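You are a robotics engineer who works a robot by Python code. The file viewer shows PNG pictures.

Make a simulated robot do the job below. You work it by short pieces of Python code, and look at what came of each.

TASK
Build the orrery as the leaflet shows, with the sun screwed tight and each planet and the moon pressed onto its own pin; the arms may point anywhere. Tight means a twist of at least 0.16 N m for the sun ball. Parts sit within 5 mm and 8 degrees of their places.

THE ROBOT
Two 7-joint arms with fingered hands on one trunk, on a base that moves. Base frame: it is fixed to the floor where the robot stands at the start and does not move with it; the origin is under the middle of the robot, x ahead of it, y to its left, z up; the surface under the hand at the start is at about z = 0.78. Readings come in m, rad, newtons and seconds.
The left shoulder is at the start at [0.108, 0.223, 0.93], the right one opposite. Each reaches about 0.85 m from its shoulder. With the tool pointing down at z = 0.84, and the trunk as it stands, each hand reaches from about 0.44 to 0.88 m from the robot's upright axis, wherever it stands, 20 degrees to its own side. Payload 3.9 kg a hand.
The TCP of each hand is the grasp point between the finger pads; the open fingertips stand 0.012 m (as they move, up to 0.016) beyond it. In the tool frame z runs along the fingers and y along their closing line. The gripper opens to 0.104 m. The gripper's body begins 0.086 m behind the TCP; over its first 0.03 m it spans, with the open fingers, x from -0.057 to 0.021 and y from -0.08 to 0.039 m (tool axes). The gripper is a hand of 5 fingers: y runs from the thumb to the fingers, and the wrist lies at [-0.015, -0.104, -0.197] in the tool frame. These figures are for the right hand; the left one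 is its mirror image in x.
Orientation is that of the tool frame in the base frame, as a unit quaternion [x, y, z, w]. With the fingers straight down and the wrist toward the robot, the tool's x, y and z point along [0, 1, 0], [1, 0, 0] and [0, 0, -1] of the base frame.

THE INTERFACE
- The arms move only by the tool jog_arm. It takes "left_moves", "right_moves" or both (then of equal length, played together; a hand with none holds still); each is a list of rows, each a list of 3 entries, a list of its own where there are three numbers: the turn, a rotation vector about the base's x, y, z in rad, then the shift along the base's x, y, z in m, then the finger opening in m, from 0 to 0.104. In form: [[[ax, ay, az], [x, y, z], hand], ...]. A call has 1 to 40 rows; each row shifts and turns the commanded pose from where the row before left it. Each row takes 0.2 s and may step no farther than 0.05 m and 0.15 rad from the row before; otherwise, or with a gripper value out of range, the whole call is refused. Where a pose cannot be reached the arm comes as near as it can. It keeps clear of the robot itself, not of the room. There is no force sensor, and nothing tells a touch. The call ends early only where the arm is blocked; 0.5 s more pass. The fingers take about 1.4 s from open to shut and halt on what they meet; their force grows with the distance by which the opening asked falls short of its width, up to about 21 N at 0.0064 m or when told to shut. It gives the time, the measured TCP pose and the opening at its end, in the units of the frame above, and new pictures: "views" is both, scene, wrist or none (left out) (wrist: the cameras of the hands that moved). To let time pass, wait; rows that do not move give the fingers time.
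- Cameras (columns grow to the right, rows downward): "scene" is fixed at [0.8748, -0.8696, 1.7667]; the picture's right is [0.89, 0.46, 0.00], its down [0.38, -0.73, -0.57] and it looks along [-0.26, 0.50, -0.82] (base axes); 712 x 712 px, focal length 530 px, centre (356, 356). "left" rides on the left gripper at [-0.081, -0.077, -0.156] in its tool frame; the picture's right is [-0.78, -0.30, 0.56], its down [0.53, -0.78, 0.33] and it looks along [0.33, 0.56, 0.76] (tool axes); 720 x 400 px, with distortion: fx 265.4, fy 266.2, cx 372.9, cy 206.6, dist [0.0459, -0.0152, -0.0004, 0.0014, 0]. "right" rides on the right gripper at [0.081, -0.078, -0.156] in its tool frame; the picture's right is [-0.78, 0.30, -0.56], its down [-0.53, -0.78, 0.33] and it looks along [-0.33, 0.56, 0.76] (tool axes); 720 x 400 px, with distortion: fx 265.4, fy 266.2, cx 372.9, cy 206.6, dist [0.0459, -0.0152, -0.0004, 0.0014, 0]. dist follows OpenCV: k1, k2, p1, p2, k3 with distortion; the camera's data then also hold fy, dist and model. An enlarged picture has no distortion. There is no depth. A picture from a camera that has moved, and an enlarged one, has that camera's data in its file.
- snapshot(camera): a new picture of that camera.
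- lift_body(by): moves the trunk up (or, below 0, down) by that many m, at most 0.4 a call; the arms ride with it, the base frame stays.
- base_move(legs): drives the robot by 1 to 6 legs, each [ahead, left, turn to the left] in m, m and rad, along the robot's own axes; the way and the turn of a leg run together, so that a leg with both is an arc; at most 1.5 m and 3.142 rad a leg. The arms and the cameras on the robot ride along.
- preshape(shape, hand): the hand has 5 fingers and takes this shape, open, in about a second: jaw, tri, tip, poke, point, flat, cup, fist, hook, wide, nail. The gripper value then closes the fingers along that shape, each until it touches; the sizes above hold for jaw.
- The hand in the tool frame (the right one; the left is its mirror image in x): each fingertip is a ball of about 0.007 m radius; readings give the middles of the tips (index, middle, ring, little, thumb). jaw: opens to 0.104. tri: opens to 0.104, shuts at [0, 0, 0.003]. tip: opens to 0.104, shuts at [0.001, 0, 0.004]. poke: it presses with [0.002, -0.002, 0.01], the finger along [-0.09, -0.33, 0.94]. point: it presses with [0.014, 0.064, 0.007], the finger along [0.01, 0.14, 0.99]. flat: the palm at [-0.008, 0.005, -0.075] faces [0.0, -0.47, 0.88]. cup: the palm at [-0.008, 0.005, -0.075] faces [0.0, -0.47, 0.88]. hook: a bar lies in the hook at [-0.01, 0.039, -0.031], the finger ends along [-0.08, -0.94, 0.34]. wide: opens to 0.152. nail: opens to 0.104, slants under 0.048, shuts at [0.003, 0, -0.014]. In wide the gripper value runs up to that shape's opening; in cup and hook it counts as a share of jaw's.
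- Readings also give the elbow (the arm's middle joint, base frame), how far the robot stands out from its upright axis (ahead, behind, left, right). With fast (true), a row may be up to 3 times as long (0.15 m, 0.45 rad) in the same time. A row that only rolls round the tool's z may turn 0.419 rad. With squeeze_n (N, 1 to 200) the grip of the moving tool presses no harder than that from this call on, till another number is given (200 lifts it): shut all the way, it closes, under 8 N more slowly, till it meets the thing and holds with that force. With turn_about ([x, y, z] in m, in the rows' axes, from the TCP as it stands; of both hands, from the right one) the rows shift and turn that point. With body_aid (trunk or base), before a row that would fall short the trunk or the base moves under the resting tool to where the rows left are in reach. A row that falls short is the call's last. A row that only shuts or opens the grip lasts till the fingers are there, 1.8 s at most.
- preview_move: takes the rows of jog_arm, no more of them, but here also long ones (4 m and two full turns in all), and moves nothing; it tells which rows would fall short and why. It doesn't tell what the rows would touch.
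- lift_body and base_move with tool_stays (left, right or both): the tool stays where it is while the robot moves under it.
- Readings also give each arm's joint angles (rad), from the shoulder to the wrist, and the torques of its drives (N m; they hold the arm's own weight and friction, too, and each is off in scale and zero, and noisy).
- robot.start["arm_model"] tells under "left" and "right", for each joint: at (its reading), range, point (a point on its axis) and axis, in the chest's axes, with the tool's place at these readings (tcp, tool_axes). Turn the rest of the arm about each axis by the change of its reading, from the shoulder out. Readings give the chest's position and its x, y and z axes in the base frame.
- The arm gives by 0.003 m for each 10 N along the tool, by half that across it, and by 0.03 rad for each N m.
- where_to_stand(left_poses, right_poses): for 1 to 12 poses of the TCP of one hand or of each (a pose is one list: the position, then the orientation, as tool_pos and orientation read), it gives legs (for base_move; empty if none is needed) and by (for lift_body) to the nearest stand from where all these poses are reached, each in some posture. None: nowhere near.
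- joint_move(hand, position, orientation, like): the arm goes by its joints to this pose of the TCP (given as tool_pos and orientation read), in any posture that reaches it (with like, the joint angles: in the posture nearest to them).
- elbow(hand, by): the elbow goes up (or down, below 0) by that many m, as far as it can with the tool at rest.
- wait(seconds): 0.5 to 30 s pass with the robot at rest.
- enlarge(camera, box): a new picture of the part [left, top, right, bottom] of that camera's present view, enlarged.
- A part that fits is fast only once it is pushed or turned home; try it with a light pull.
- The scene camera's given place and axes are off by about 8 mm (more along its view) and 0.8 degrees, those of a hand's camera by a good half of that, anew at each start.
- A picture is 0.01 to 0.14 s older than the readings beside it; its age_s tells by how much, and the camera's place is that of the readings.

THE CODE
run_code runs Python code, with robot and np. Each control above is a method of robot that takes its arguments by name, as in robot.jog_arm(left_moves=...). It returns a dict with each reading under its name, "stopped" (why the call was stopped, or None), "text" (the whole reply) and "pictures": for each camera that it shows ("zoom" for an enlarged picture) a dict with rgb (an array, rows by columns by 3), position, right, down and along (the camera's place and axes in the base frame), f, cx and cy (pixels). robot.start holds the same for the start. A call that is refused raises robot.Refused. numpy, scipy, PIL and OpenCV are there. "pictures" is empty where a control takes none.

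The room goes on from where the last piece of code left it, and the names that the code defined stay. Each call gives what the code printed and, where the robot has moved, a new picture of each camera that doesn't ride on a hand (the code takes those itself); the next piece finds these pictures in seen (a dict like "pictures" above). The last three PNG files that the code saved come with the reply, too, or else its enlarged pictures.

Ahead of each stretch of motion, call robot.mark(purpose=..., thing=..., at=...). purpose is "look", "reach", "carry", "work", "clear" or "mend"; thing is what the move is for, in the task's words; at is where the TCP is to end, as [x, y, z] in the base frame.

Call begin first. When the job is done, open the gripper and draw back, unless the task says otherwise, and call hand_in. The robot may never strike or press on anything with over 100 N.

Request:
begin()

```text
The code runs in /workdir/runs/start0.
clock: 0.0
left_tool_pos: [0.503, -0.0282, 1.0636]
left_orientation: [0.707, 0.707, 0.0, -0.002]
left_width: 0.1038
left_shape: jaw
left_fingertips: [[-0.0063, 0.058, 0.0033], [0.0114, 0.0588, 0.004], [0.0279, 0.0599, -0.0001], [0.0428, 0.0566, -0.0191], [0.0008, -0.059, 0.0022]]
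left_joint angles: [2.436, 0.119, -1.087, 1.449, 1.365, -2.012, 1.251]
left_joint torques: [13.61, 1.93, 4.92, -2.01, -0.61, 0.23, 0.07]
left_elbow: [0.3904, 0.244, 1.0989]
right_tool_pos: [0.3029, -0.4004, 1.0897]
right_orientation: [0.707, 0.707, -0.001, -0.001]
right_width: 0.1034
right_shape: jaw
right_fingertips: [[0.0063, 0.0581, 0.0034], [-0.0113, 0.0591, 0.0045], [-0.0276, 0.0592, 0.0003], [-0.0424, 0.0577, -0.0187], [-0.0002, -0.0594, 0.0016]]
right_joint angles: [0.702, 1.855, 0.862, 1.831, 2.014, -2.004, 0.522]
right_joint torques: [0.34, 11.81, 3.46, -1.6, -0.14, 0.59, 0.04]
right_elbow: [0.0807, -0.5321, 1.0324]
trunk travel left (down, up): [-0.075, 0.316]
robot x, y, heading: [0.0003, -0.0022, 0.002]
stands out: [0.579, 0.452, 0.314, 0.607]
chest position: [0.0722, -0.0009, 0.9431]
chest axes: [[0.9378, 0.0007, -0.3472], [0.0, 1.0, 0.002], [0.3472, -0.0019, 0.9378]]
at 0 s; pictures: scene
```

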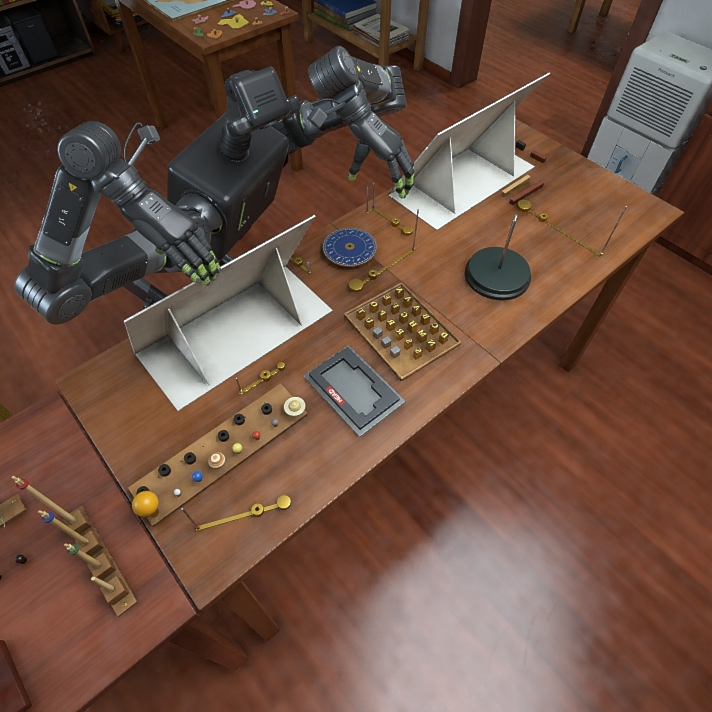

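```python
from PIL import Image
import json
print(robot.start.keys())
print(robot.start['arm_model'])
L=robot.snapshot(camera='left'); R=robot.snapshot(camera='right')
print(L['text'])
Image.fromarray(L['pictures']['left']['rgb']).save('l.png')
Image.fromarray(R['pictures']['right']['rgb']).save('r.png')
print({k:v for k,v in L['pictures']['left'].items() if k!='rgb'})
print({k:v for k,v in robot.start['pictures']['scene'].items() if k!='rgb'})
```

```text
dict_keys(['stopped', 'text', 'clock', 'left_tool_pos', 'left_orientation', 'left_width', 'left_shape', 'left_fingertips', 'left_joint angles', 'left_joint torques', 'left_elbow', 'right_tool_pos', 'right_orientation', 'right_width', 'right_shape', 'right_fingertips', 'right_joint angles', 'right_joint torques', 'right_elbow', 'trunk travel left (down, up)', 'robot x, y, heading', 'stands out', 'chest position', 'chest axes', 'pictures', 'arm_model'])
{'left': {'at': [2.43718, 0.11938, -1.08769, 1.44862, 1.36502, -2.01184, 1.25175], 'range': [[-1.15192, 2.96706], [-0.40143, 2.56563], [-2.56563, 2.56563], [0.03491, 2.51327], [-2.86234, 2.86234], [-2.00713, 2.00713], [-3.00197, 3.00197]], 'point': [[0.0381, 0.1554, -0.0001], [0.0382, 0.2249, -0.0003], [0.1012, 0.2367, 0.0742], [0.2426, 0.2467, 0.2555], [0.2361, 0.1683, 0.3153], [0.1936, -0.008, 0.4123], [0.2399, -0.0081, 0.3826]], 'axis': [[-0.0007, -1.0, 0.0019], [-0.7632, 0.0018, 0.6461], [-0.6416, -0.1201, -0.7576], [0.7113, -0.4627, -0.5291], [0.2067, 0.8572, -0.4718], [-0.5124, -0.316, -0.7985], [-0.842, 0.002, 0.5395]], 'slides': [False, False, False, False, False, False, False], 'tcp': [0.3601, -0.0235, 0.2638], 'tool_axes': [[0.0004, 1.0, -0.0031], [0.9376, 0.0008, 0.3478], [0.3478, -0.003, -0.9376]]}, 'right': {'at': [0.70127, 1.85598, 0.86149, 1.83068, 2.01341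, -2.00381, 0.52116], 'range': [[-1.15192, 2.96706], [-0.40143, 2.56563], [-2.56563, 2.56563], [0.03491, 2.51327], [-2.86234, 2.86234], [-2.00713, 2.00713], [-3.00197, 3.00197]], 'point': [[0.0379, -0.1517, 0.0004], [0.0379, -0.2212, 0.0006], [0.0199, -0.3154, 0.0218], [-0.0214, -0.5311, 0.091], [-0.0179, -0.5045, 0.1861], [-0.003, -0.411, 0.3686], [0.0433, -0.4112, 0.339]], 'axis': [[-0.0007, -1.0, 0.0019], [-0.7627, -0.0007, -0.6467], [-0.1826, -0.9591, 0.2164], [-0.9828, 0.1839, -0.0144], [0.072, 0.4546, 0.8878], [0.2675, -0.8663, 0.4219], [0.842, -0.0028, -0.5395]], 'slides': [False, False, False, False, False, False, False], 'tcp': [0.1635, -0.3967, 0.22], 'tool_axes': [[0.0013, 1.0, -0.0031], [0.9376, -0.0001, 0.3478], [0.3478, -0.0033, -0.9376]]}}
taken
{'position': array([ 0.4248, -0.1079,  1.2169]), 'right': array([-0.2966, -0.7757, -0.5571]), 'down': array([-0.7779,  0.5347, -0.3303]), 'along': array([ 0.554 ,  0.3354, -0.7619]), 'f': 265.4, 'cx': 372.9, 'cy': 206.6, 'fy': 266.2, 'dist': array([ 0.0459, -0.0152, -0.0004,  0.0014,  0.    ]), 'model': 'radial', 'age_s': 0.025}
{'position': array([ 0.8748, -0.8696,  1.7667]), 'right': array([0.8904, 0.4552, 0.    ]), 'down': array([ 0.3754, -0.7343, -0.5655]), 'along': array([-0.2575,  0.5035, -0.8247]), 'f': 530.4, 'cx': 356.0, 'cy': 356.0, 'age_s': 0.036}
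at 0 s; pictures: l.png, r.png
```

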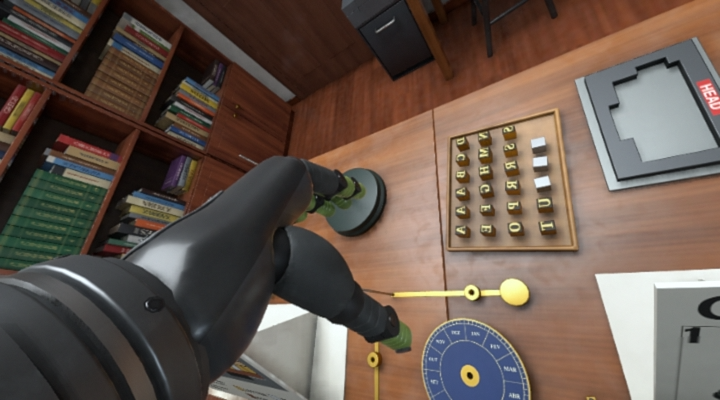

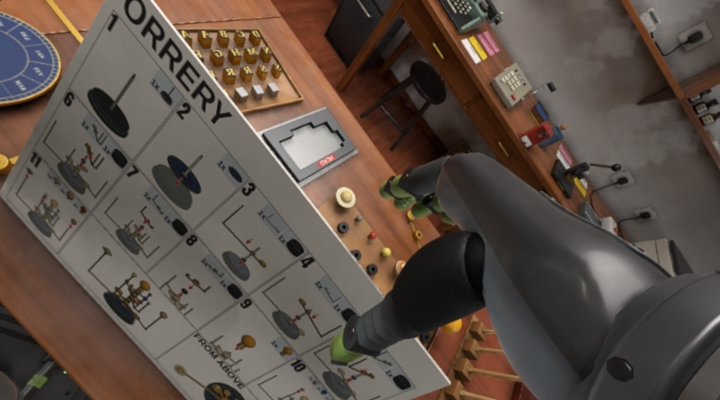

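```python
def zoom(cam,box,name):
    z=robot.enlarge(camera=cam,box=box)['pictures']['zoom']
    Image.fromarray(z['rgb']).save(name)
    return z
z1=zoom('right',[0,0,250,250],'z1.png')
z2=zoom('right',[150,140,410,400],'z2.png')
z3=zoom('right',[0,150,250,400],'z3.png')
print(z1['rgb'].shape,{k:v for k,v in z1.items() if k!='rgb'})
```

```text
(399, 720, 3) {'position': array([ 0.2259, -0.3184,  1.2447]), 'right': array([ 0.2951, -0.7766,  0.5567]), 'down': array([-0.778 , -0.5336, -0.3317]), 'along': array([ 0.5547, -0.3351, -0.7616]), 'f': 431.2, 'cx': 597.5, 'cy': 328.7, 'age_s': 0.016}
at 0 s; pictures: z1.png, z2.png, z3.png
```

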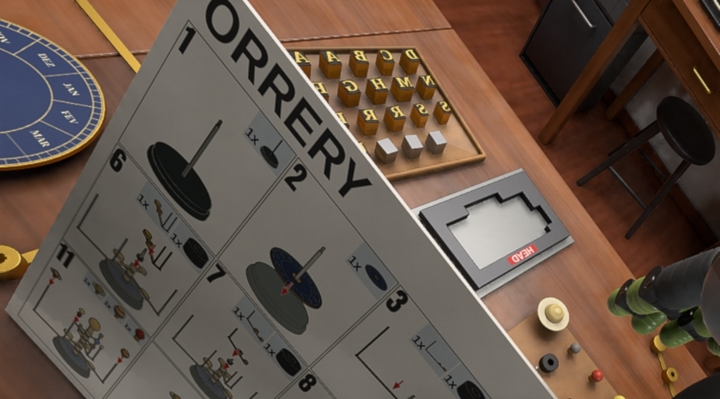

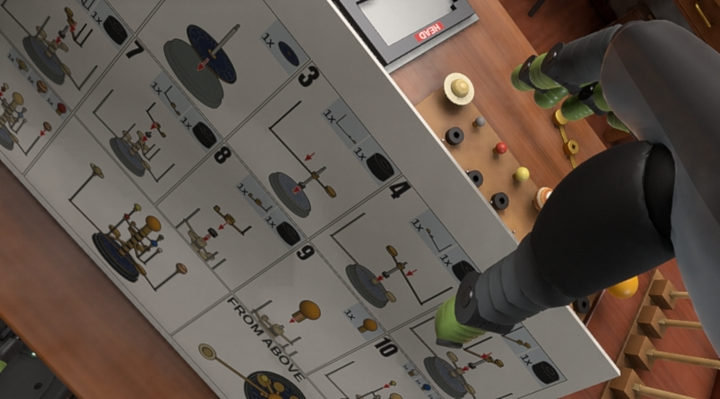

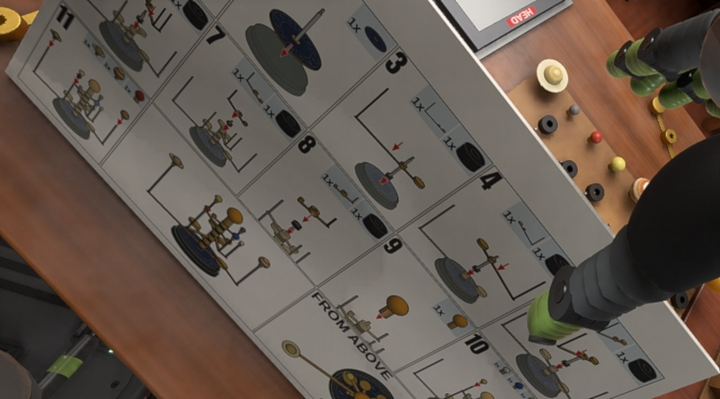

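```python
import cv2
from scipy.spatial.transform import Rotation as Rot
def ray(c,u,v):
    if 'dist' in c:
        K=np.array([[c['f'],0,c['cx']],[0,c['fy'],c['cy']],[0,0,1]])
        p=cv2.undistortPoints(np.array([[[u,v]]],float),K,np.array(c['dist']))[0,0]
    else:
        p=[(u-c['cx'])/c['f'],(v-c['cy'])/c.get('fy',c['f'])]
    d=p[0]*np.array(c['right'])+p[1]*np.array(c['down'])+np.array(c['along'])
    return np.array(c['position']),d/np.linalg.norm(d)
def onz(c,u,v,z):
    o,d=ray(c,u,v); return o+d*(z-o[2])/d[2]
def proj(c,P):
    P=np.asarray(P,float); q=P-np.array(c['position'])
    x=q@np.array(c['right']); y=q@np.array(c['down']); z=q@np.array(c['along'])
    x=x/z;y=y/z
    if 'dist' in c:
        k1,k2,p1,p2,k3=c['dist']; r2=x*x+y*y; g=1+k1*r2+k2*r2*r2+k3*r2**3
        x,y=x*g+2*p1*x*y+p2*(r2+2*x*x), y*g+p1*(r2+2*y*y)+2*p2*x*y
    return np.stack([c['f']*x+c['cx'],c.get('fy',c['f'])*y+c['cy']],-1)
def tri(rays):
    A=np.zeros((3,3));b=np.zeros(3)
    for o,d in rays:
        M=np.eye(3)-np.outer(d,d);A+=M;b+=M@o
    p=np.linalg.solve(A,b)
    return p,[np.linalg.norm((np.eye(3)-np.outer(d,d))@(p-o)) for o,d in rays]
S0=robot.start['pictures']['scene']; R0=R['pictures']['right']; L0=L['pictures']['left']
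print(tri([ray(S0,125,321),ray(R0,452,385)]))
print(onz(R0,2,194,0.78))
s1=zoom('scene',[120,380,330,590],'s1.png')
s2=zoom('scene',[280,160,450,330],'s2.png')
s3=zoom('scene',[450,140,650,340],'s3.png')
```

```text
(array([ 0.25807258, -0.54420527,  1.04222149]), [np.float64(0.00017831720695769896), np.float64(0.00017831720695778573)])
[ 0.28412083 -0.0880111   0.78      ]
at 0 s; pictures: s1.png, s2.png, s3.png
```

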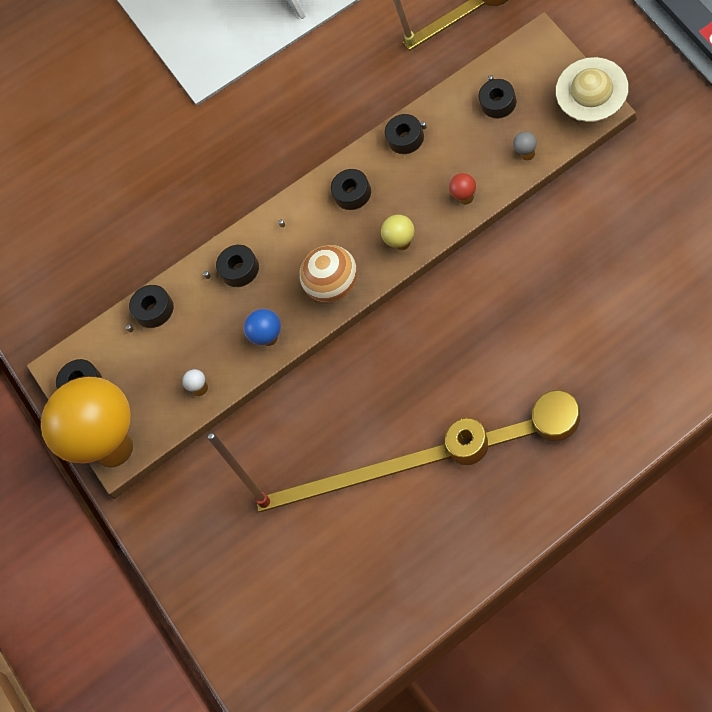

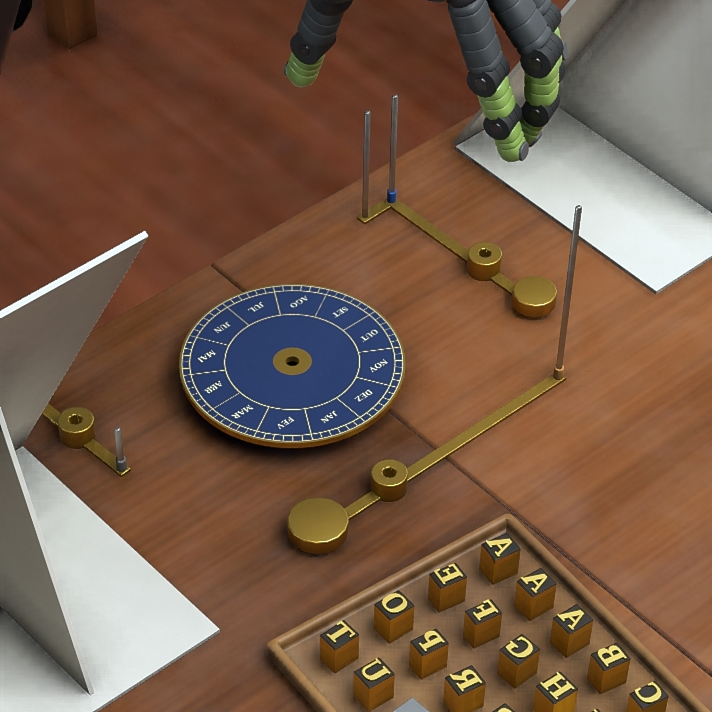

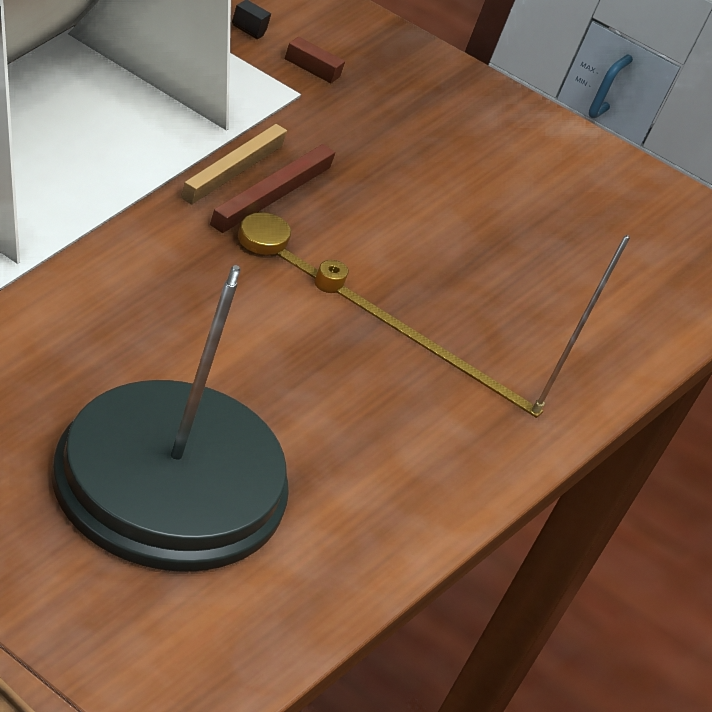

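```python
TR=np.array([0.258,-0.544,1.042]); TL=onz(S0,315,216,1.042); BL=np.array([0.284,-0.088,0.78])
print(TL, np.linalg.norm(TR-TL), np.linalg.norm(BL-TL), (TR-TL)@(BL-TL))
tiles=[]
for y in range(0,400,60):
    for x in range(0,460,110):
        y0=min(y,400-67)
        z=robot.enlarge(camera='right',box=[x,y0,x+120,y0+67])['pictures']['zoom']; tiles.append(z)
def mosaic(tiles,O,ex,ey,W,H,res):
    us,vs=np.meshgrid(np.arange(int(W/res))*res,np.arange(int(H/res))*res)
    P=O+us[...,None]*ex+vs[...,None]*ey
    out=np.zeros(us.shape+(3,));wt=np.zeros(us.shape)
    for t in tiles:
        p=proj(t,P).astype(np.float32)
        h,w=t['rgb'].shape[:2]
        m=np.minimum(np.minimum(p[...,0],w-1-p[...,0]),np.minimum(p[...,1],h-1-p[...,1])).clip(0,30)
        im=cv2.remap(t['rgb'],p[...,0],p[...,1],cv2.INTER_CUBIC)
        out+=im*m[...,None];wt+=m
    return (out/np.maximum(wt,1e-6)[...,None]).clip(0,255).astype(np.uint8)
ex=(TR-TL)/np.linalg.norm(TR-TL); ey=BL-TL; ey-=ex*(ey@ex); ey/=np.linalg.norm(ey)
M=mosaic(tiles,TL-0.01*ex-0.01*ey,ex,ey,0.46,0.31,0.00022)
M2=(255*(M/255.*1.6).clip(0,1)**0.85).astype(np.uint8)
Image.fromarray(M2).save('leaf.png'); print(M.shape)
```

```text
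[ 0.41835563 -0.15917282  1.042     ] 0.4169003284550071 0.3029207908230238 -0.0058445553106305425
(1409, 2090, 3)
at 0 s; pictures: none, as the robot has not moved
```

View /workdir/runs/start0/leaf.png

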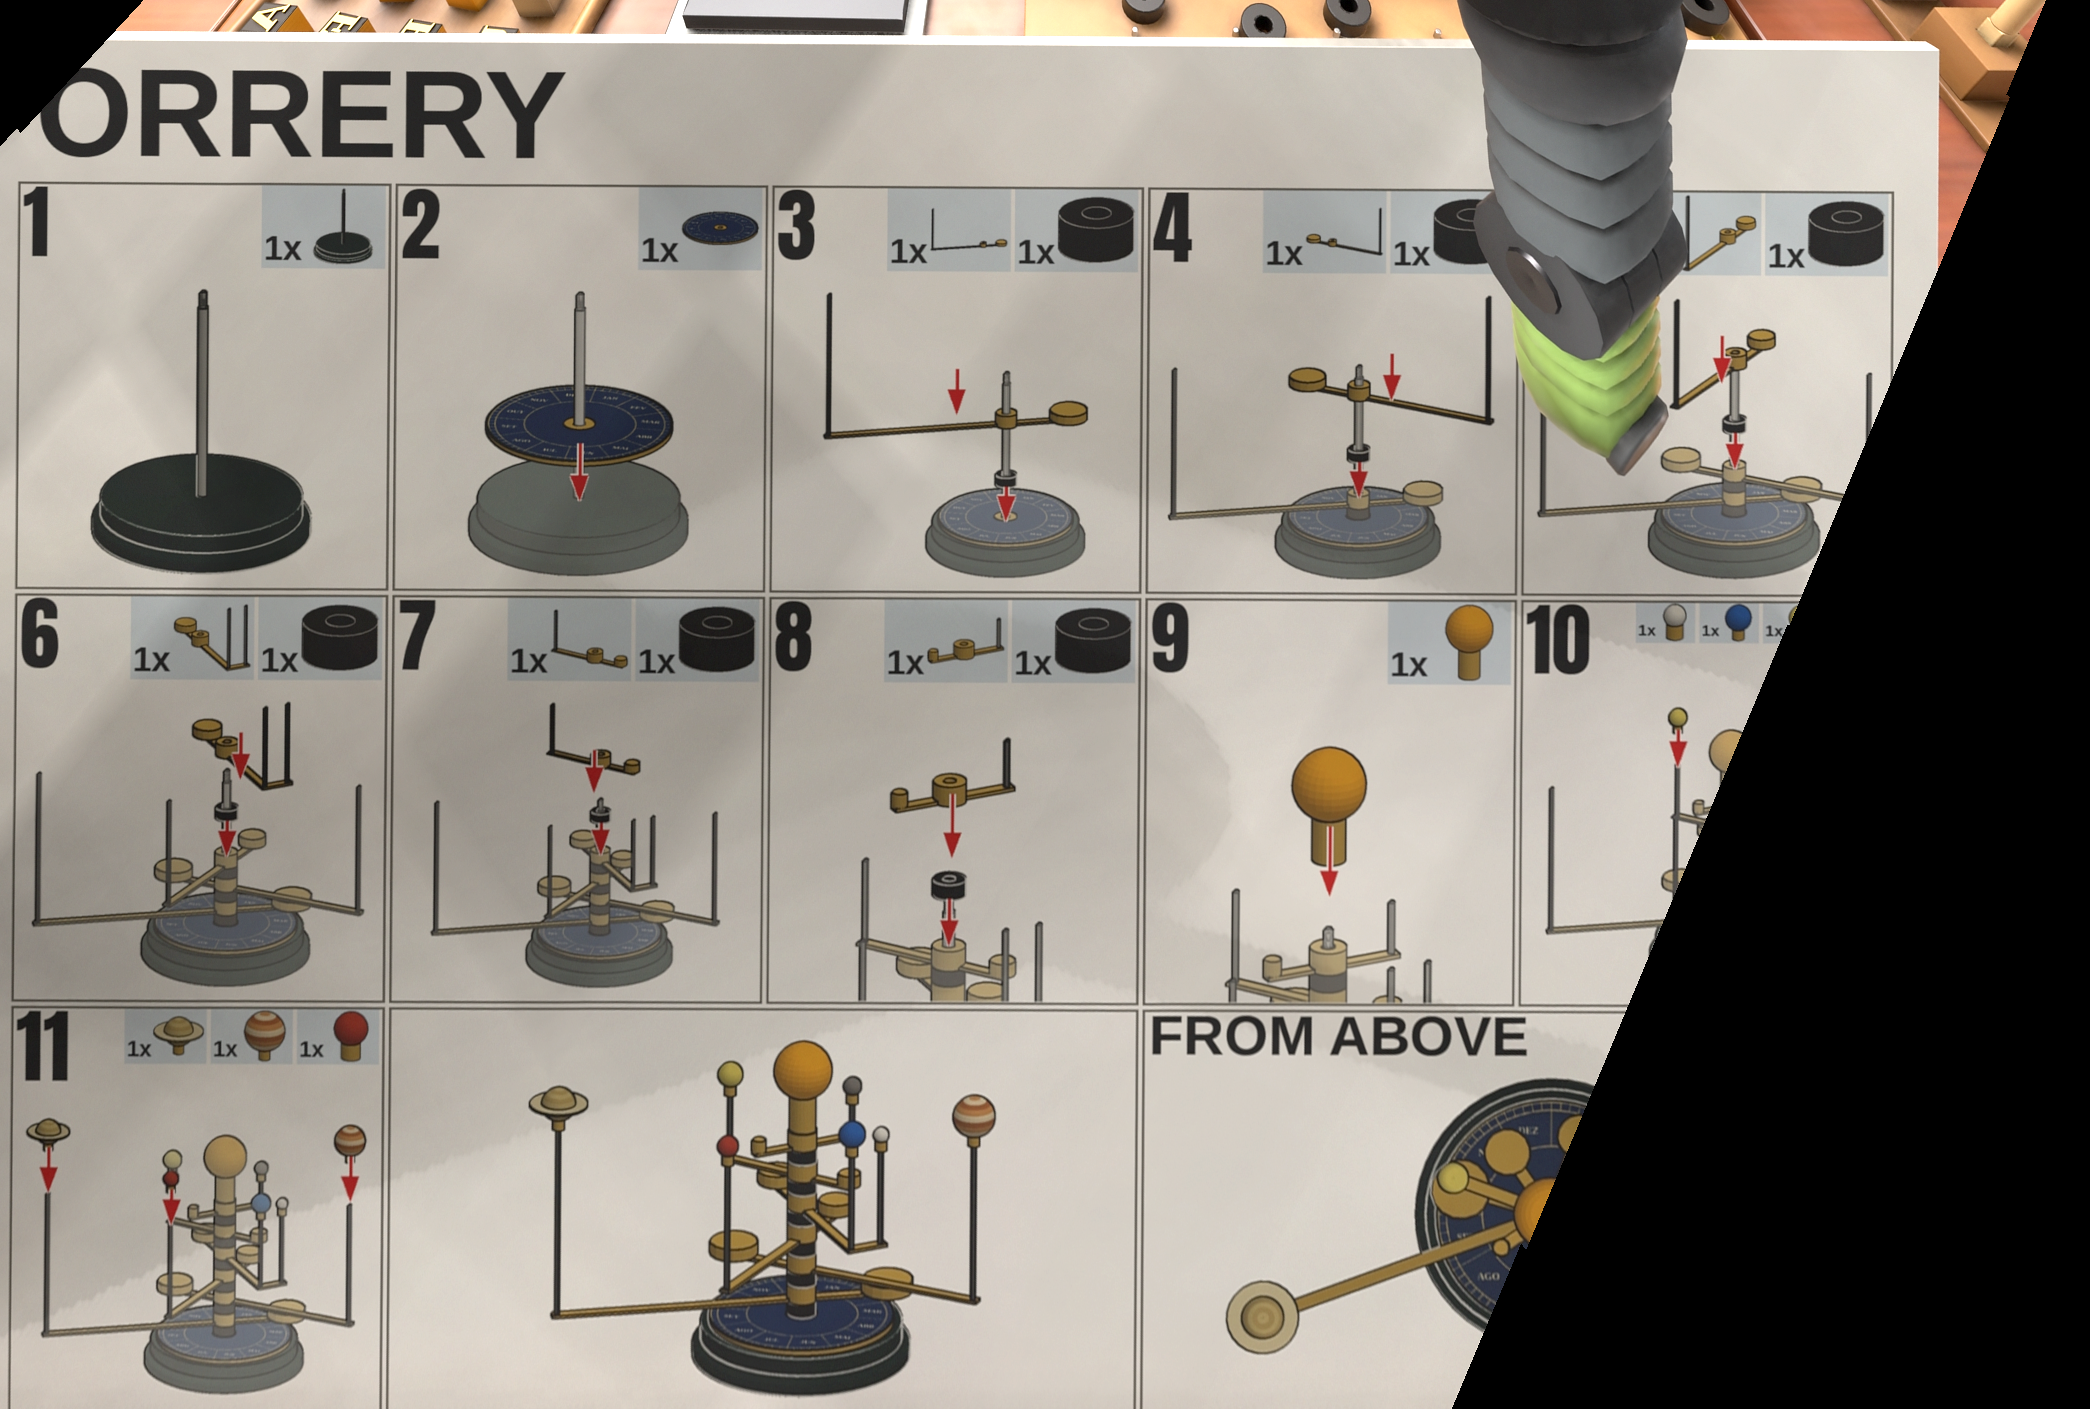

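```python
np.set_printoptions(precision=4,suppress=True,linewidth=150)
for n,(u,v) in dict(tabA=(60,387),tabB=(198,609),tabC=(683,212),tabD=(517,118),seamN=(331,222),seamF=(500,362),
   lf1=(178,409),lf2=(331,310),lf3=(136,355),lf2a=(388,196),lf2b=(436,228),lf2c=(534,167),tray1=(404,379),tray2=(461,343),tray3=(401,283),tray4=(345,314)).items():
    print(n,onz(S0,u,v,0.78))
print('stand top',onz(s3,178,455,0.81))
print('dial',onz(s2,292,361,0.79))
for n,c,pts in [('mars',s1,[(465,438),(263,503),(556,413)]),('jup',s2,[(389,473),(559,375),(317,520)]),('earth',s2,[(485,254),(391,200),(365,217),(534,291)]),('merc',s2,[(76,420),(123,468)]),('sat',s3,[(333,269),(538,410),(264,229)])]:
    print(n,[onz(c,u,v,0.79) for u,v in pts])
print('board',[onz(s1,u,v,0.79) for u,v in [(27,365),(110,494),(635,114),(545,13)]])
s4=zoom('scene',[225,345,305,425],'s4.png')
l1=zoom('left',[330,250,600,400],'l1.png')
l2=zoom('left',[270,140,450,240],'l2.png')
```

```text
tabA [ 0.0322 -0.632   0.78  ]
tabB [ 0.565  -0.8537  0.78  ]
tabC [1.1534 0.5763 0.78  ]
tabD [0.6058 0.8087 0.78  ]
seamN [0.3042 0.0964 0.78  ]
seamF [ 0.8611 -0.135   0.78  ]
lf1 [ 0.2939 -0.559   0.78  ]
lf2 [ 0.4524 -0.1754  0.78  ]
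lf3 [ 0.123  -0.4909  0.78  ]
lf2a [0.3966 0.2655 0.78  ]
lf2b [0.5683 0.2047 0.78  ]
lf2c [0.7284 0.5837 0.78  ]
tray1 [ 0.6882 -0.2737  0.78  ]
tray2 [ 0.7648 -0.1253  0.78  ]
tray3 [ 0.5662 -0.0199  0.78  ]
tray4 [ 0.4881 -0.171   0.78  ]
stand top [0.7724 0.1114 0.81  ]
dial [0.3976 0.0277 0.79  ]
mars [array([ 0.5634, -0.6654,  0.79  ]), array([ 0.486 , -0.7448,  0.79  ]), array([ 0.6006, -0.6306,  0.79  ])]
jup [array([ 0.4927, -0.0298,  0.79  ]), array([0.5502, 0.092 , 0.79  ]), array([ 0.4715, -0.0827,  0.79  ])]
earth [array([0.4635, 0.1712, 0.79  ]), array([0.3865, 0.1906, 0.79  ]), array([0.3787, 0.1678, 0.79  ]), array([0.5058, 0.1539, 0.79  ])]
merc [array([ 0.3039, -0.0771,  0.79  ]), array([ 0.3493, -0.0985,  0.79  ])]
sat [array([0.8139, 0.3733, 0.79  ]), array([0.9873, 0.2927, 0.79  ]), array([0.7531, 0.3941, 0.79  ])]
board [array([ 0.3211, -0.7426,  0.79  ]), array([ 0.4095, -0.7785,  0.79  ]), array([ 0.5458, -0.4487,  0.79  ]), array([ 0.4585, -0.4119,  0.79  ])]
at 0 s; pictures: s4.png, l1.png, l2.png
```

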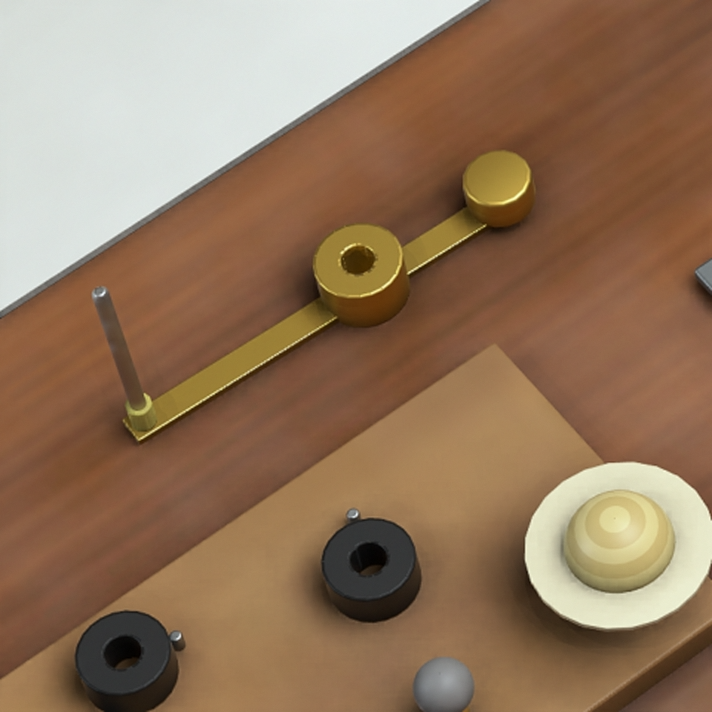

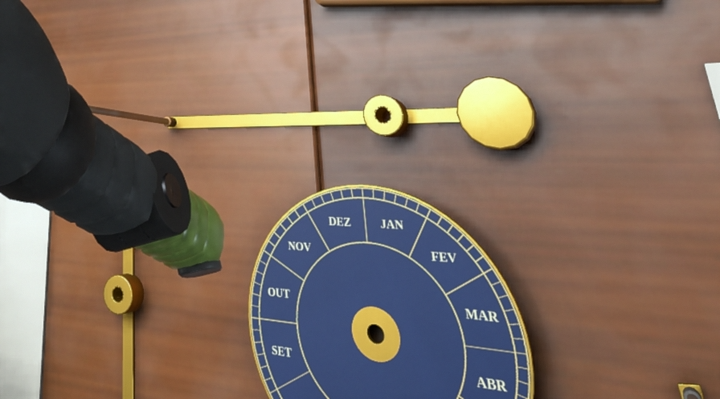

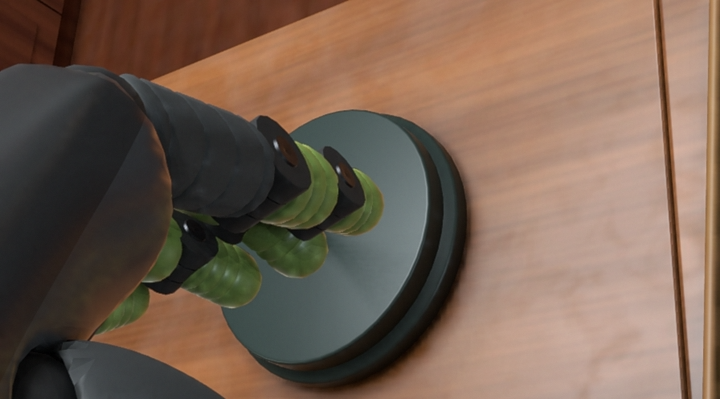

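```python
import time, os
print(os.cpu_count())
b1=zoom('scene',[125,445,215,535],'b1.png')
b2=zoom('scene',[200,385,290,475],'b2.png')
b3=zoom('scene',[460,205,555,300],'b3.png')
print(b1['f'],b3['f'])
```

```text
2
4196.1 3975.2
at 0 s; pictures: b1.png, b2.png, b3.png
```

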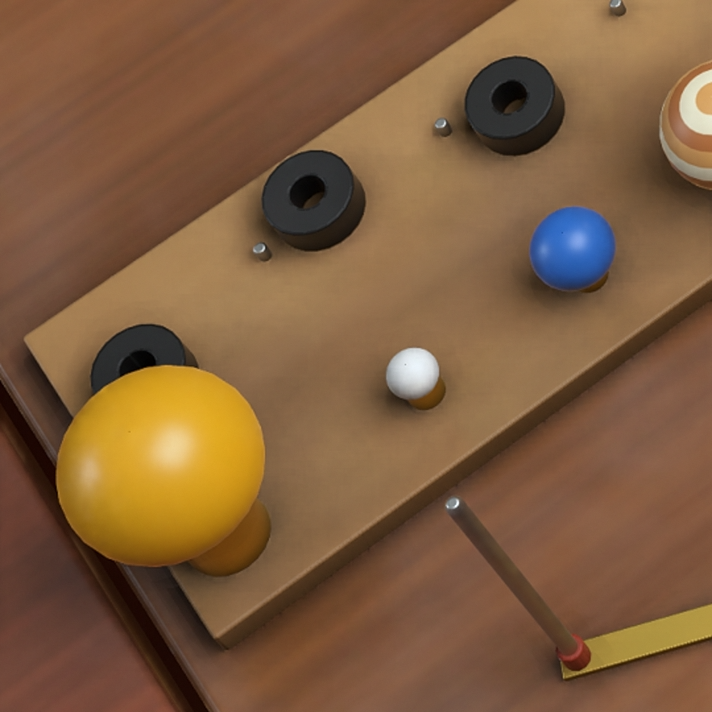

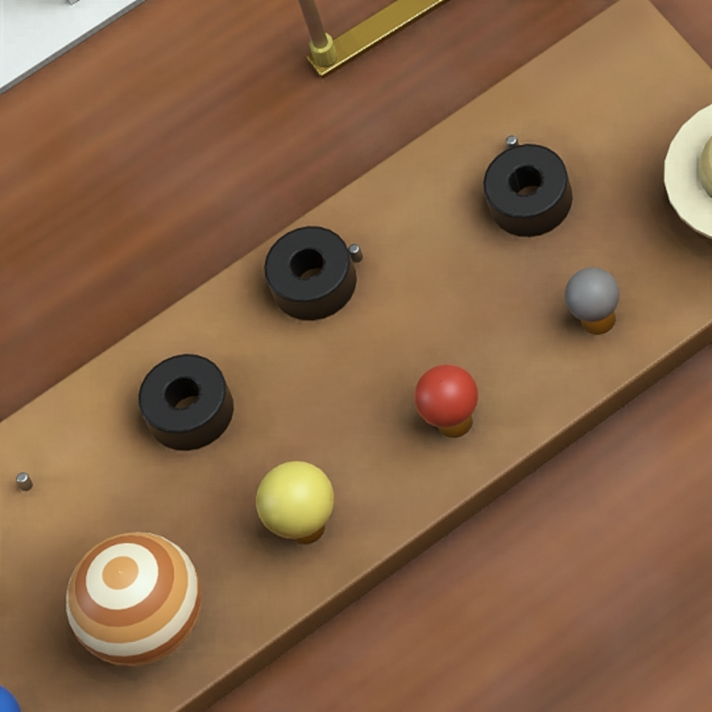

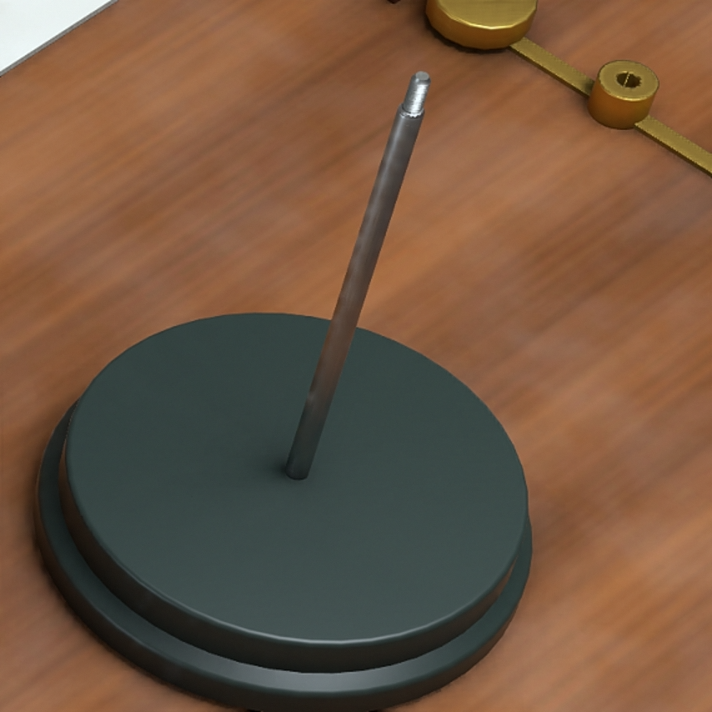

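```python
r1=zoom('right',[310,180,440,280],'r1.png')
r2=zoom('right',[0,10,160,110],'r2.png')
r3=zoom('scene',[310,205,400,295],'r3.png')
```

```text
at 0 s; pictures: r1.png, r2.png, r3.png
```

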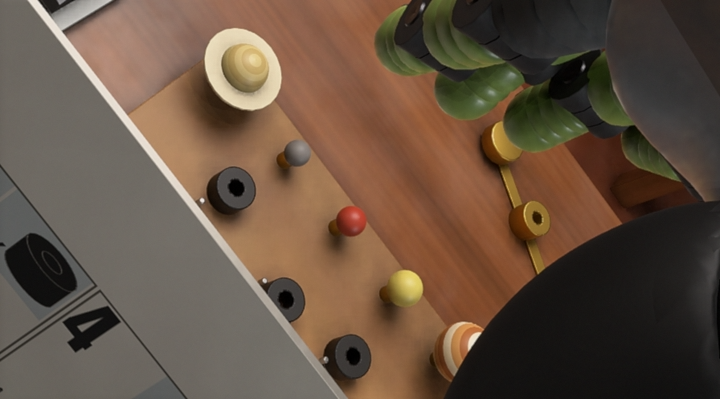

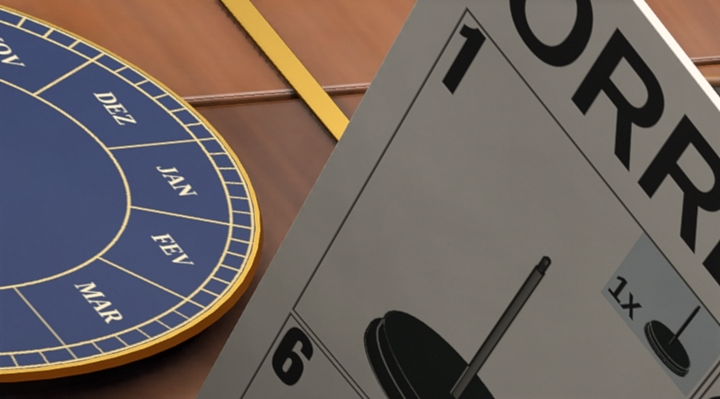

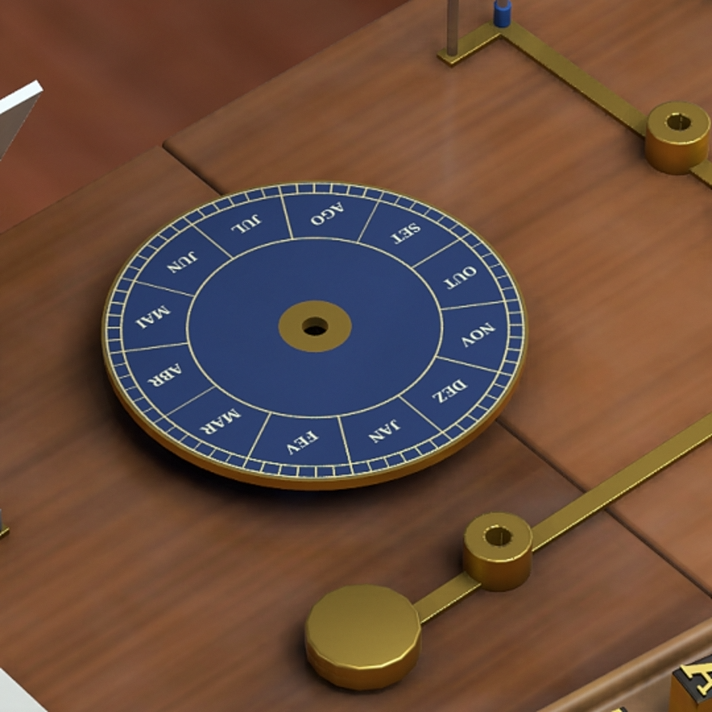

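```python
print('dial',tri([ray(r3,315,325),ray(l1,375.5,333.5)]))
print('jup hub',tri([ray(r3,498,536),ray(l1,382.5,115)]))
print('earth hub',tri([ray(r3,679,121),ray(l1,118,295)]))
print('spacer1',tri([ray(b2,526,180),ray(r1,236,187)]))
print('spacer2',tri([ray(b2,308,262),ray(r1,286,299)]))
print('spacer3',tri([ray(b2,182,393),ray(r1,353,356)]))
print('merc',tri([ray(b2,592,294),ray(r1,297,153)]))
print('mars',tri([ray(b2,446,396),ray(r1,352,221)]))
print('venus',tri([ray(b2,295,499),ray(r1,405,288)]))
print('marshub',tri([ray(s1,465,438),ray(r1,537,218)]))
def size(c,px,P): return px/c['f']*((np.array(P)-c['position'])@c['along'])
print('dial d',size(r3,426,[0.3976,0.0277,0.80]),'hole',size(r3,27,[0.3976,0.0277,0.80]),'hub',size(r3,69,[0.49,-0.03,0.795]),'hubhole',size(r3,27,[0.49,-0.03,0.795]),'cw',size(r3,114,[0.47,-0.08,0.795]))
print('spacer',size(b2,86,[0.46,-0.46,0.8]),size(b2,34,[0.46,-0.46,0.8]))
print('post',size(b3,25,[0.77,0.11,0.95]),size(b3,19,[0.77,0.11,0.96]),'base',size(b3,462,[0.77,0.11,0.81]),size(b3,496,[0.77,0.11,0.79]))
def height(c,P0,u,v):
    o,d=ray(c,u,v); p,e=tri([(o,d),(np.array(P0),np.array([0,0,1.]))]); return p[2],e[0]
for z in (0.80,0.81):
    P=onz(b3,298,472,z); print(P,height(b3,P,421,76),height(b3,P,412,112))
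```

```text
dial (array([0.4059, 0.0281, 0.7964]), [np.float64(0.007562357830173838), np.float64(0.007562357830173878)])
jup hub (array([ 0.4977, -0.0248,  0.792 ]), [np.float64(0.006894803256208032), np.float64(0.006894803256207965)])
earth hub (array([0.4703, 0.1652, 0.8034]), [np.float64(0.0056068241077141924), np.float64(0.005606824107714205)])
spacer1 (array([ 0.4681, -0.4751,  0.797 ]), [np.float64(0.003921713763056063), np.float64(0.003921713763056104)])
spacer2 (array([ 0.4306, -0.5219,  0.7966]), [np.float64(0.003388497751419094), np.float64(0.0033884977514191104)])
spacer3 (array([ 0.4229, -0.5677,  0.7958]), [np.float64(0.003201412172922591), np.float64(0.003201412172922668)])
merc (array([ 0.5024, -0.4971,  0.8002]), [np.float64(0.003689120366911927), np.float64(0.0036891203669120053)])
mars (array([ 0.4853, -0.5394,  0.8015]), [np.float64(0.0033661411503954955), np.float64(0.003366141150395512)])
venus (array([ 0.4679, -0.581 ,  0.8026]), [np.float64(0.003122910555810584), np.float64(0.0031229105558104866)])
marshub (array([ 0.5652, -0.6632,  0.7895]), [np.float64(0.002859491494618029), np.float64(0.0028594914946180904)])
dial d 0.13927990253807104 hole 0.008827599456638307 hub 0.02175825307070851 hubhole 0.008514099027668547 cw 0.03540437722170586
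spacer 0.022755477643526128 0.00899635162651033
post 0.007507465599215135 0.005666256216039445 base 0.15215655855805996 0.1654122430670155
[0.771  0.1208 0.8   ] (np.float64(0.967682512141239), np.float64(0.0004157172366329997)) (np.float64(0.9540919918179719), np.float64(7.53257297331107e-05))
[0.7721 0.1105 0.81  ] (np.float64(0.9759479252772558), np.float64(0.00041141686178418693)) (np.float64(0.962497991695721), np.float64(7.45465249153015e-05))
at 0 s; pictures: none, as the robot has not moved
```

```python
import pickle
def big(cam,box,zoomf):
    """undistorted mosaic of box (native px) at zoomf"""
    W,H=(712,712) if cam=='scene' else (720,400)
    tw,th=int(W/zoomf),int(H/zoomf)
    l,t,r,b=box
    nx=max(1,int(np.ceil((r-l-8)/(tw-8)))); ny=max(1,int(np.ceil((b-t-8)/(th-8))))
    xs=np.linspace(l,max(l,r-tw),nx).round().astype(int); ys=np.linspace(t,max(t,b-th),ny).round().astype(int)
    tl=[]
    for y in ys:
        for x in xs:
            x=int(min(x,W-tw));y=int(min(y,H-th))
            tl.append(robot.enlarge(camera=cam,box=[x,y,x+tw,y+th])['pictures']['zoom'])
    f=float(np.median([t_['f'] for t_ in tl]))
    x0=min(-t_['cx']/t_['f'] for t_ in tl); x1=max((t_['rgb'].shape[1]-t_['cx'])/t_['f'] for t_ in tl)
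    y0=min(-t_['cy']/t_['f'] for t_ in tl); y1=max((t_['rgb'].shape[0]-t_['cy'])/t_['f'] for t_ in tl)
    w,h=int((x1-x0)*f),int((y1-y0)*f); cx,cy=-x0*f,-y0*f
    acc=np.zeros((h,w,3),np.float32); wt=np.zeros((h,w),np.float32)
    for t_ in tl:
        s=f/t_['f']; hh,ww=t_['rgb'].shape[:2]
        A=np.array([[s,0,cx-s*t_['cx']],[0,s,cy-s*t_['cy']]])
        m=np.minimum.outer(np.minimum(np.arange(hh),np.arange(hh)[::-1]),np.minimum(np.arange(ww),np.arange(ww)[::-1])).clip(0,12).astype(np.float32)
        mm=cv2.warpAffine(m,A,(w,h)); acc+=cv2.warpAffine(t_['rgb'],A,(w,h),flags=cv2.INTER_CUBIC,borderMode=cv2.BORDER_REPLICATE)*mm[...,None]; wt+=mm
    c={k:tl[0][k] for k in ('position','right','down','along')}
    c.update(rgb=(acc/np.maximum(wt,1e-6)[...,None]).clip(0,255).astype(np.uint8),f=f,cx=cx,cy=cy,cam=cam)
    return c
t0=time.time()
V={}
V['S0']=big('scene',[100,100,690,600],4); print(time.time()-t0,V['S0']['rgb'].shape)
V['L0']=big('left',[200,0,720,400],3); print(time.time()-t0,V['L0']['rgb'].shape)
V['R0']=big('right',[0,0,480,400],3); print(time.time()-t0)
for b in ([300,200,360,260],[301,200,361,260],[326,326,386,386]):
    z=robot.enlarge(camera='scene',box=b)['pictures']['zoom'];print(z['f'],z['cx'],z['cy'],z['rgb'].shape)
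print(robot.snapshot(camera='left').keys())
```

```text
14.916790246963501 (1999, 2360, 3)
24.5167019367218 (1193, 1548, 3)
33.97300577163696
6294.1 664.5 1851.2 (712, 712, 3)
6294.1 652.7 1851.2 (712, 712, 3)
6294.1 356.0 356.0 (712, 712, 3)
dict_keys(['stopped', 'text', 'taken', 'pictures'])
at 0 s; pictures: 090_zoom.png, 091_zoom.png, 092_zoom.png
```

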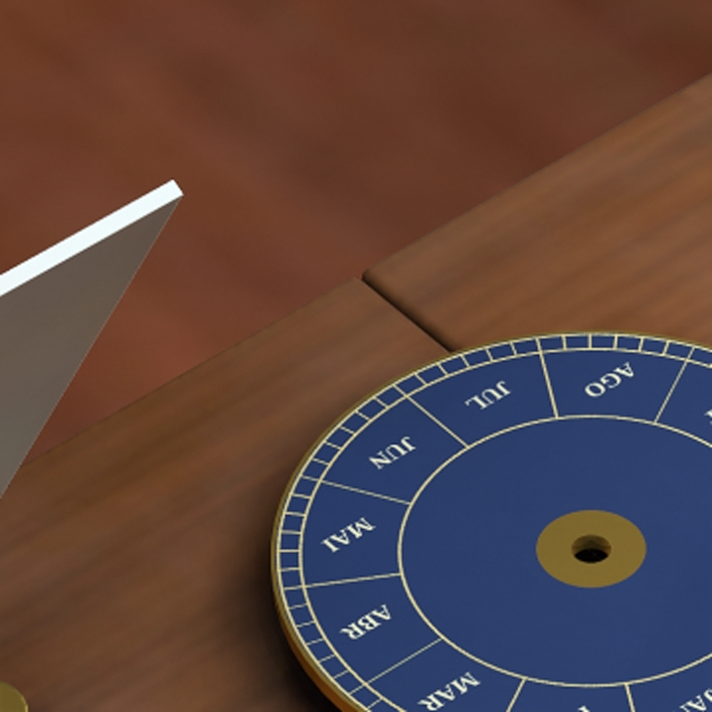

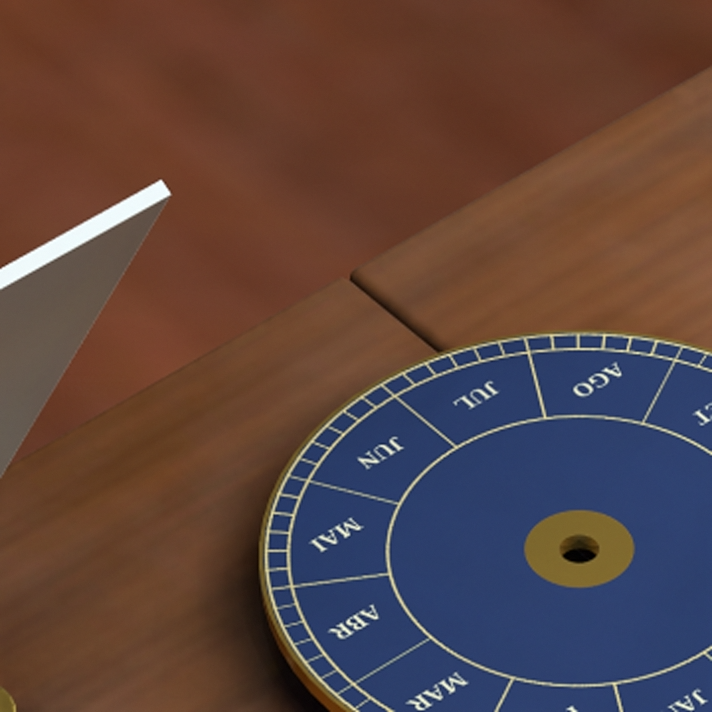

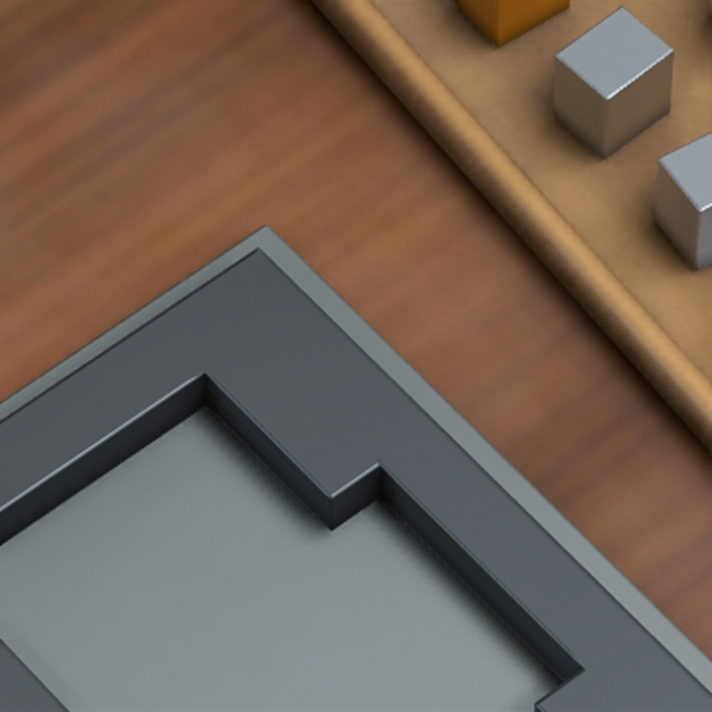

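```python
def ray(c,u,v):
    u=u+0.5; v=v+0.5
    if 'dist' in c:
        K=np.array([[c['f'],0,c['cx']],[0,c['fy'],c['cy']],[0,0,1]])
        p=cv2.undistortPoints(np.array([[[u,v]]],float),K,np.array(c['dist']))[0,0]
    else:
        p=[(u-c['cx'])/c['f'],(v-c['cy'])/c.get('fy',c['f'])]
    d=p[0]*np.array(c['right'])+p[1]*np.array(c['down'])+np.array(c['along'])
    return np.array(c['position']),d/np.linalg.norm(d)
_proj=proj
def proj(c,P): return _proj(c,P)-0.5
def tiny(): Image.fromarray(np.zeros((8,8,3),np.uint8)).save('t.png')
AM=robot.start['arm_model']
def fk(side,q):
    m=AM[side]; T=np.eye(4); pts=[]
    for i in range(7):
        p=np.array(m['point'][i]); ax=np.array(m['axis'][i]); ax=ax/np.linalg.norm(ax)
        pts.append(T[:3,:3]@p+T[:3,3])
        Rm=Rot.from_rotvec(ax*(q[i]-m['at'][i])).as_matrix(); A=np.eye(4);A[:3,:3]=Rm;A[:3,3]=p-Rm@p; T=T@A
    return T[:3,:3]@np.array(m['tcp'])+T[:3,3], T[:3,:3]@np.array(m['tool_axes']).T, np.array(pts)
ST=robot.start
robot.mark(purpose='reach',thing='dial',at=[0.40,0.03,0.80])
r=robot.lift_body(by=0.22,tool_stays='left'); print(r['text']); ST=r
```

```text
clock: 3.8
left_tool_pos: [0.5024, -0.028, 1.0614]
left_orientation: [0.707, 0.707, 0.0, -0.002]
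left_width: 0.1038
left_shape: jaw
left_fingertips: [[-0.0063, 0.058, 0.0033], [0.0114, 0.0588, 0.004], [0.0279, 0.0599, -0.0001], [0.0428, 0.0566, -0.0191], [0.0008, -0.059, 0.0022]]
left_joint angles: [1.73, 0.246, -1.464, 1.674, 1.068, -1.593, 1.395]
left_joint torques: [17.06, 0.58, 7.09, -0.57, -0.62, 0.05, 0.05]
left_elbow: [0.3364, 0.2822, 1.2209]
right_tool_pos: [0.3032, -0.4002, 1.3083]
right_orientation: [0.706, 0.708, 0.0, -0.001]
right_width: 0.1034
right_shape: jaw
right_fingertips: [[0.0063, 0.0581, 0.0034], [-0.0113, 0.0591, 0.0045], [-0.0276, 0.0592, 0.0003], [-0.0424, 0.0577, -0.0187], [-0.0002, -0.0594, 0.0016]]
right_joint angles: [0.419, 2.009, 0.438, 1.815, 2.018, -1.604, 0.403]
right_joint torques: [1.87, 11.81, 5.06, -2.97, -0.06, 0.55, -0.01]
right_elbow: [-0.0154, -0.5161, 1.3197]
trunk travel left (down, up): [-0.295, 0.096]
robot x, y, heading: [0.0003, -0.0022, 0.002]
stands out: [0.579, 0.371, 0.34, 0.594]
chest position: [-0.0188, -0.001, 1.1809]
chest axes: [[0.9994, 0.0001, -0.036], [0.0, 1.0, 0.0018], [0.036, -0.0018, 0.9993]]
at 4 s; pictures: scene
```

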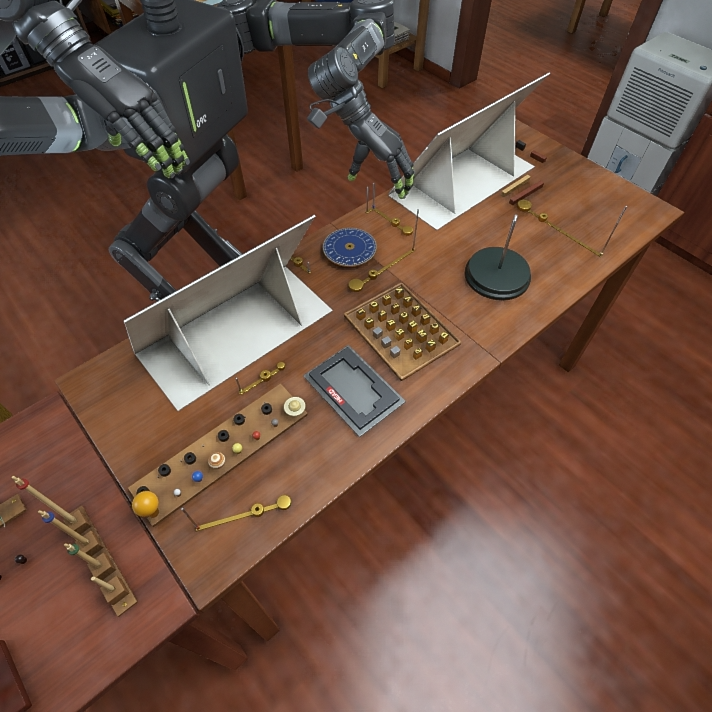

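```python
V['R1']=big('right',[0,60,480,400],3)
Image.fromarray(V['R1']['rgb']).save('r1.png')
z=zoom('scene',[80,120,280,320],'s.png')
```

```text
at 4 s; pictures: r1.png, s.png
```

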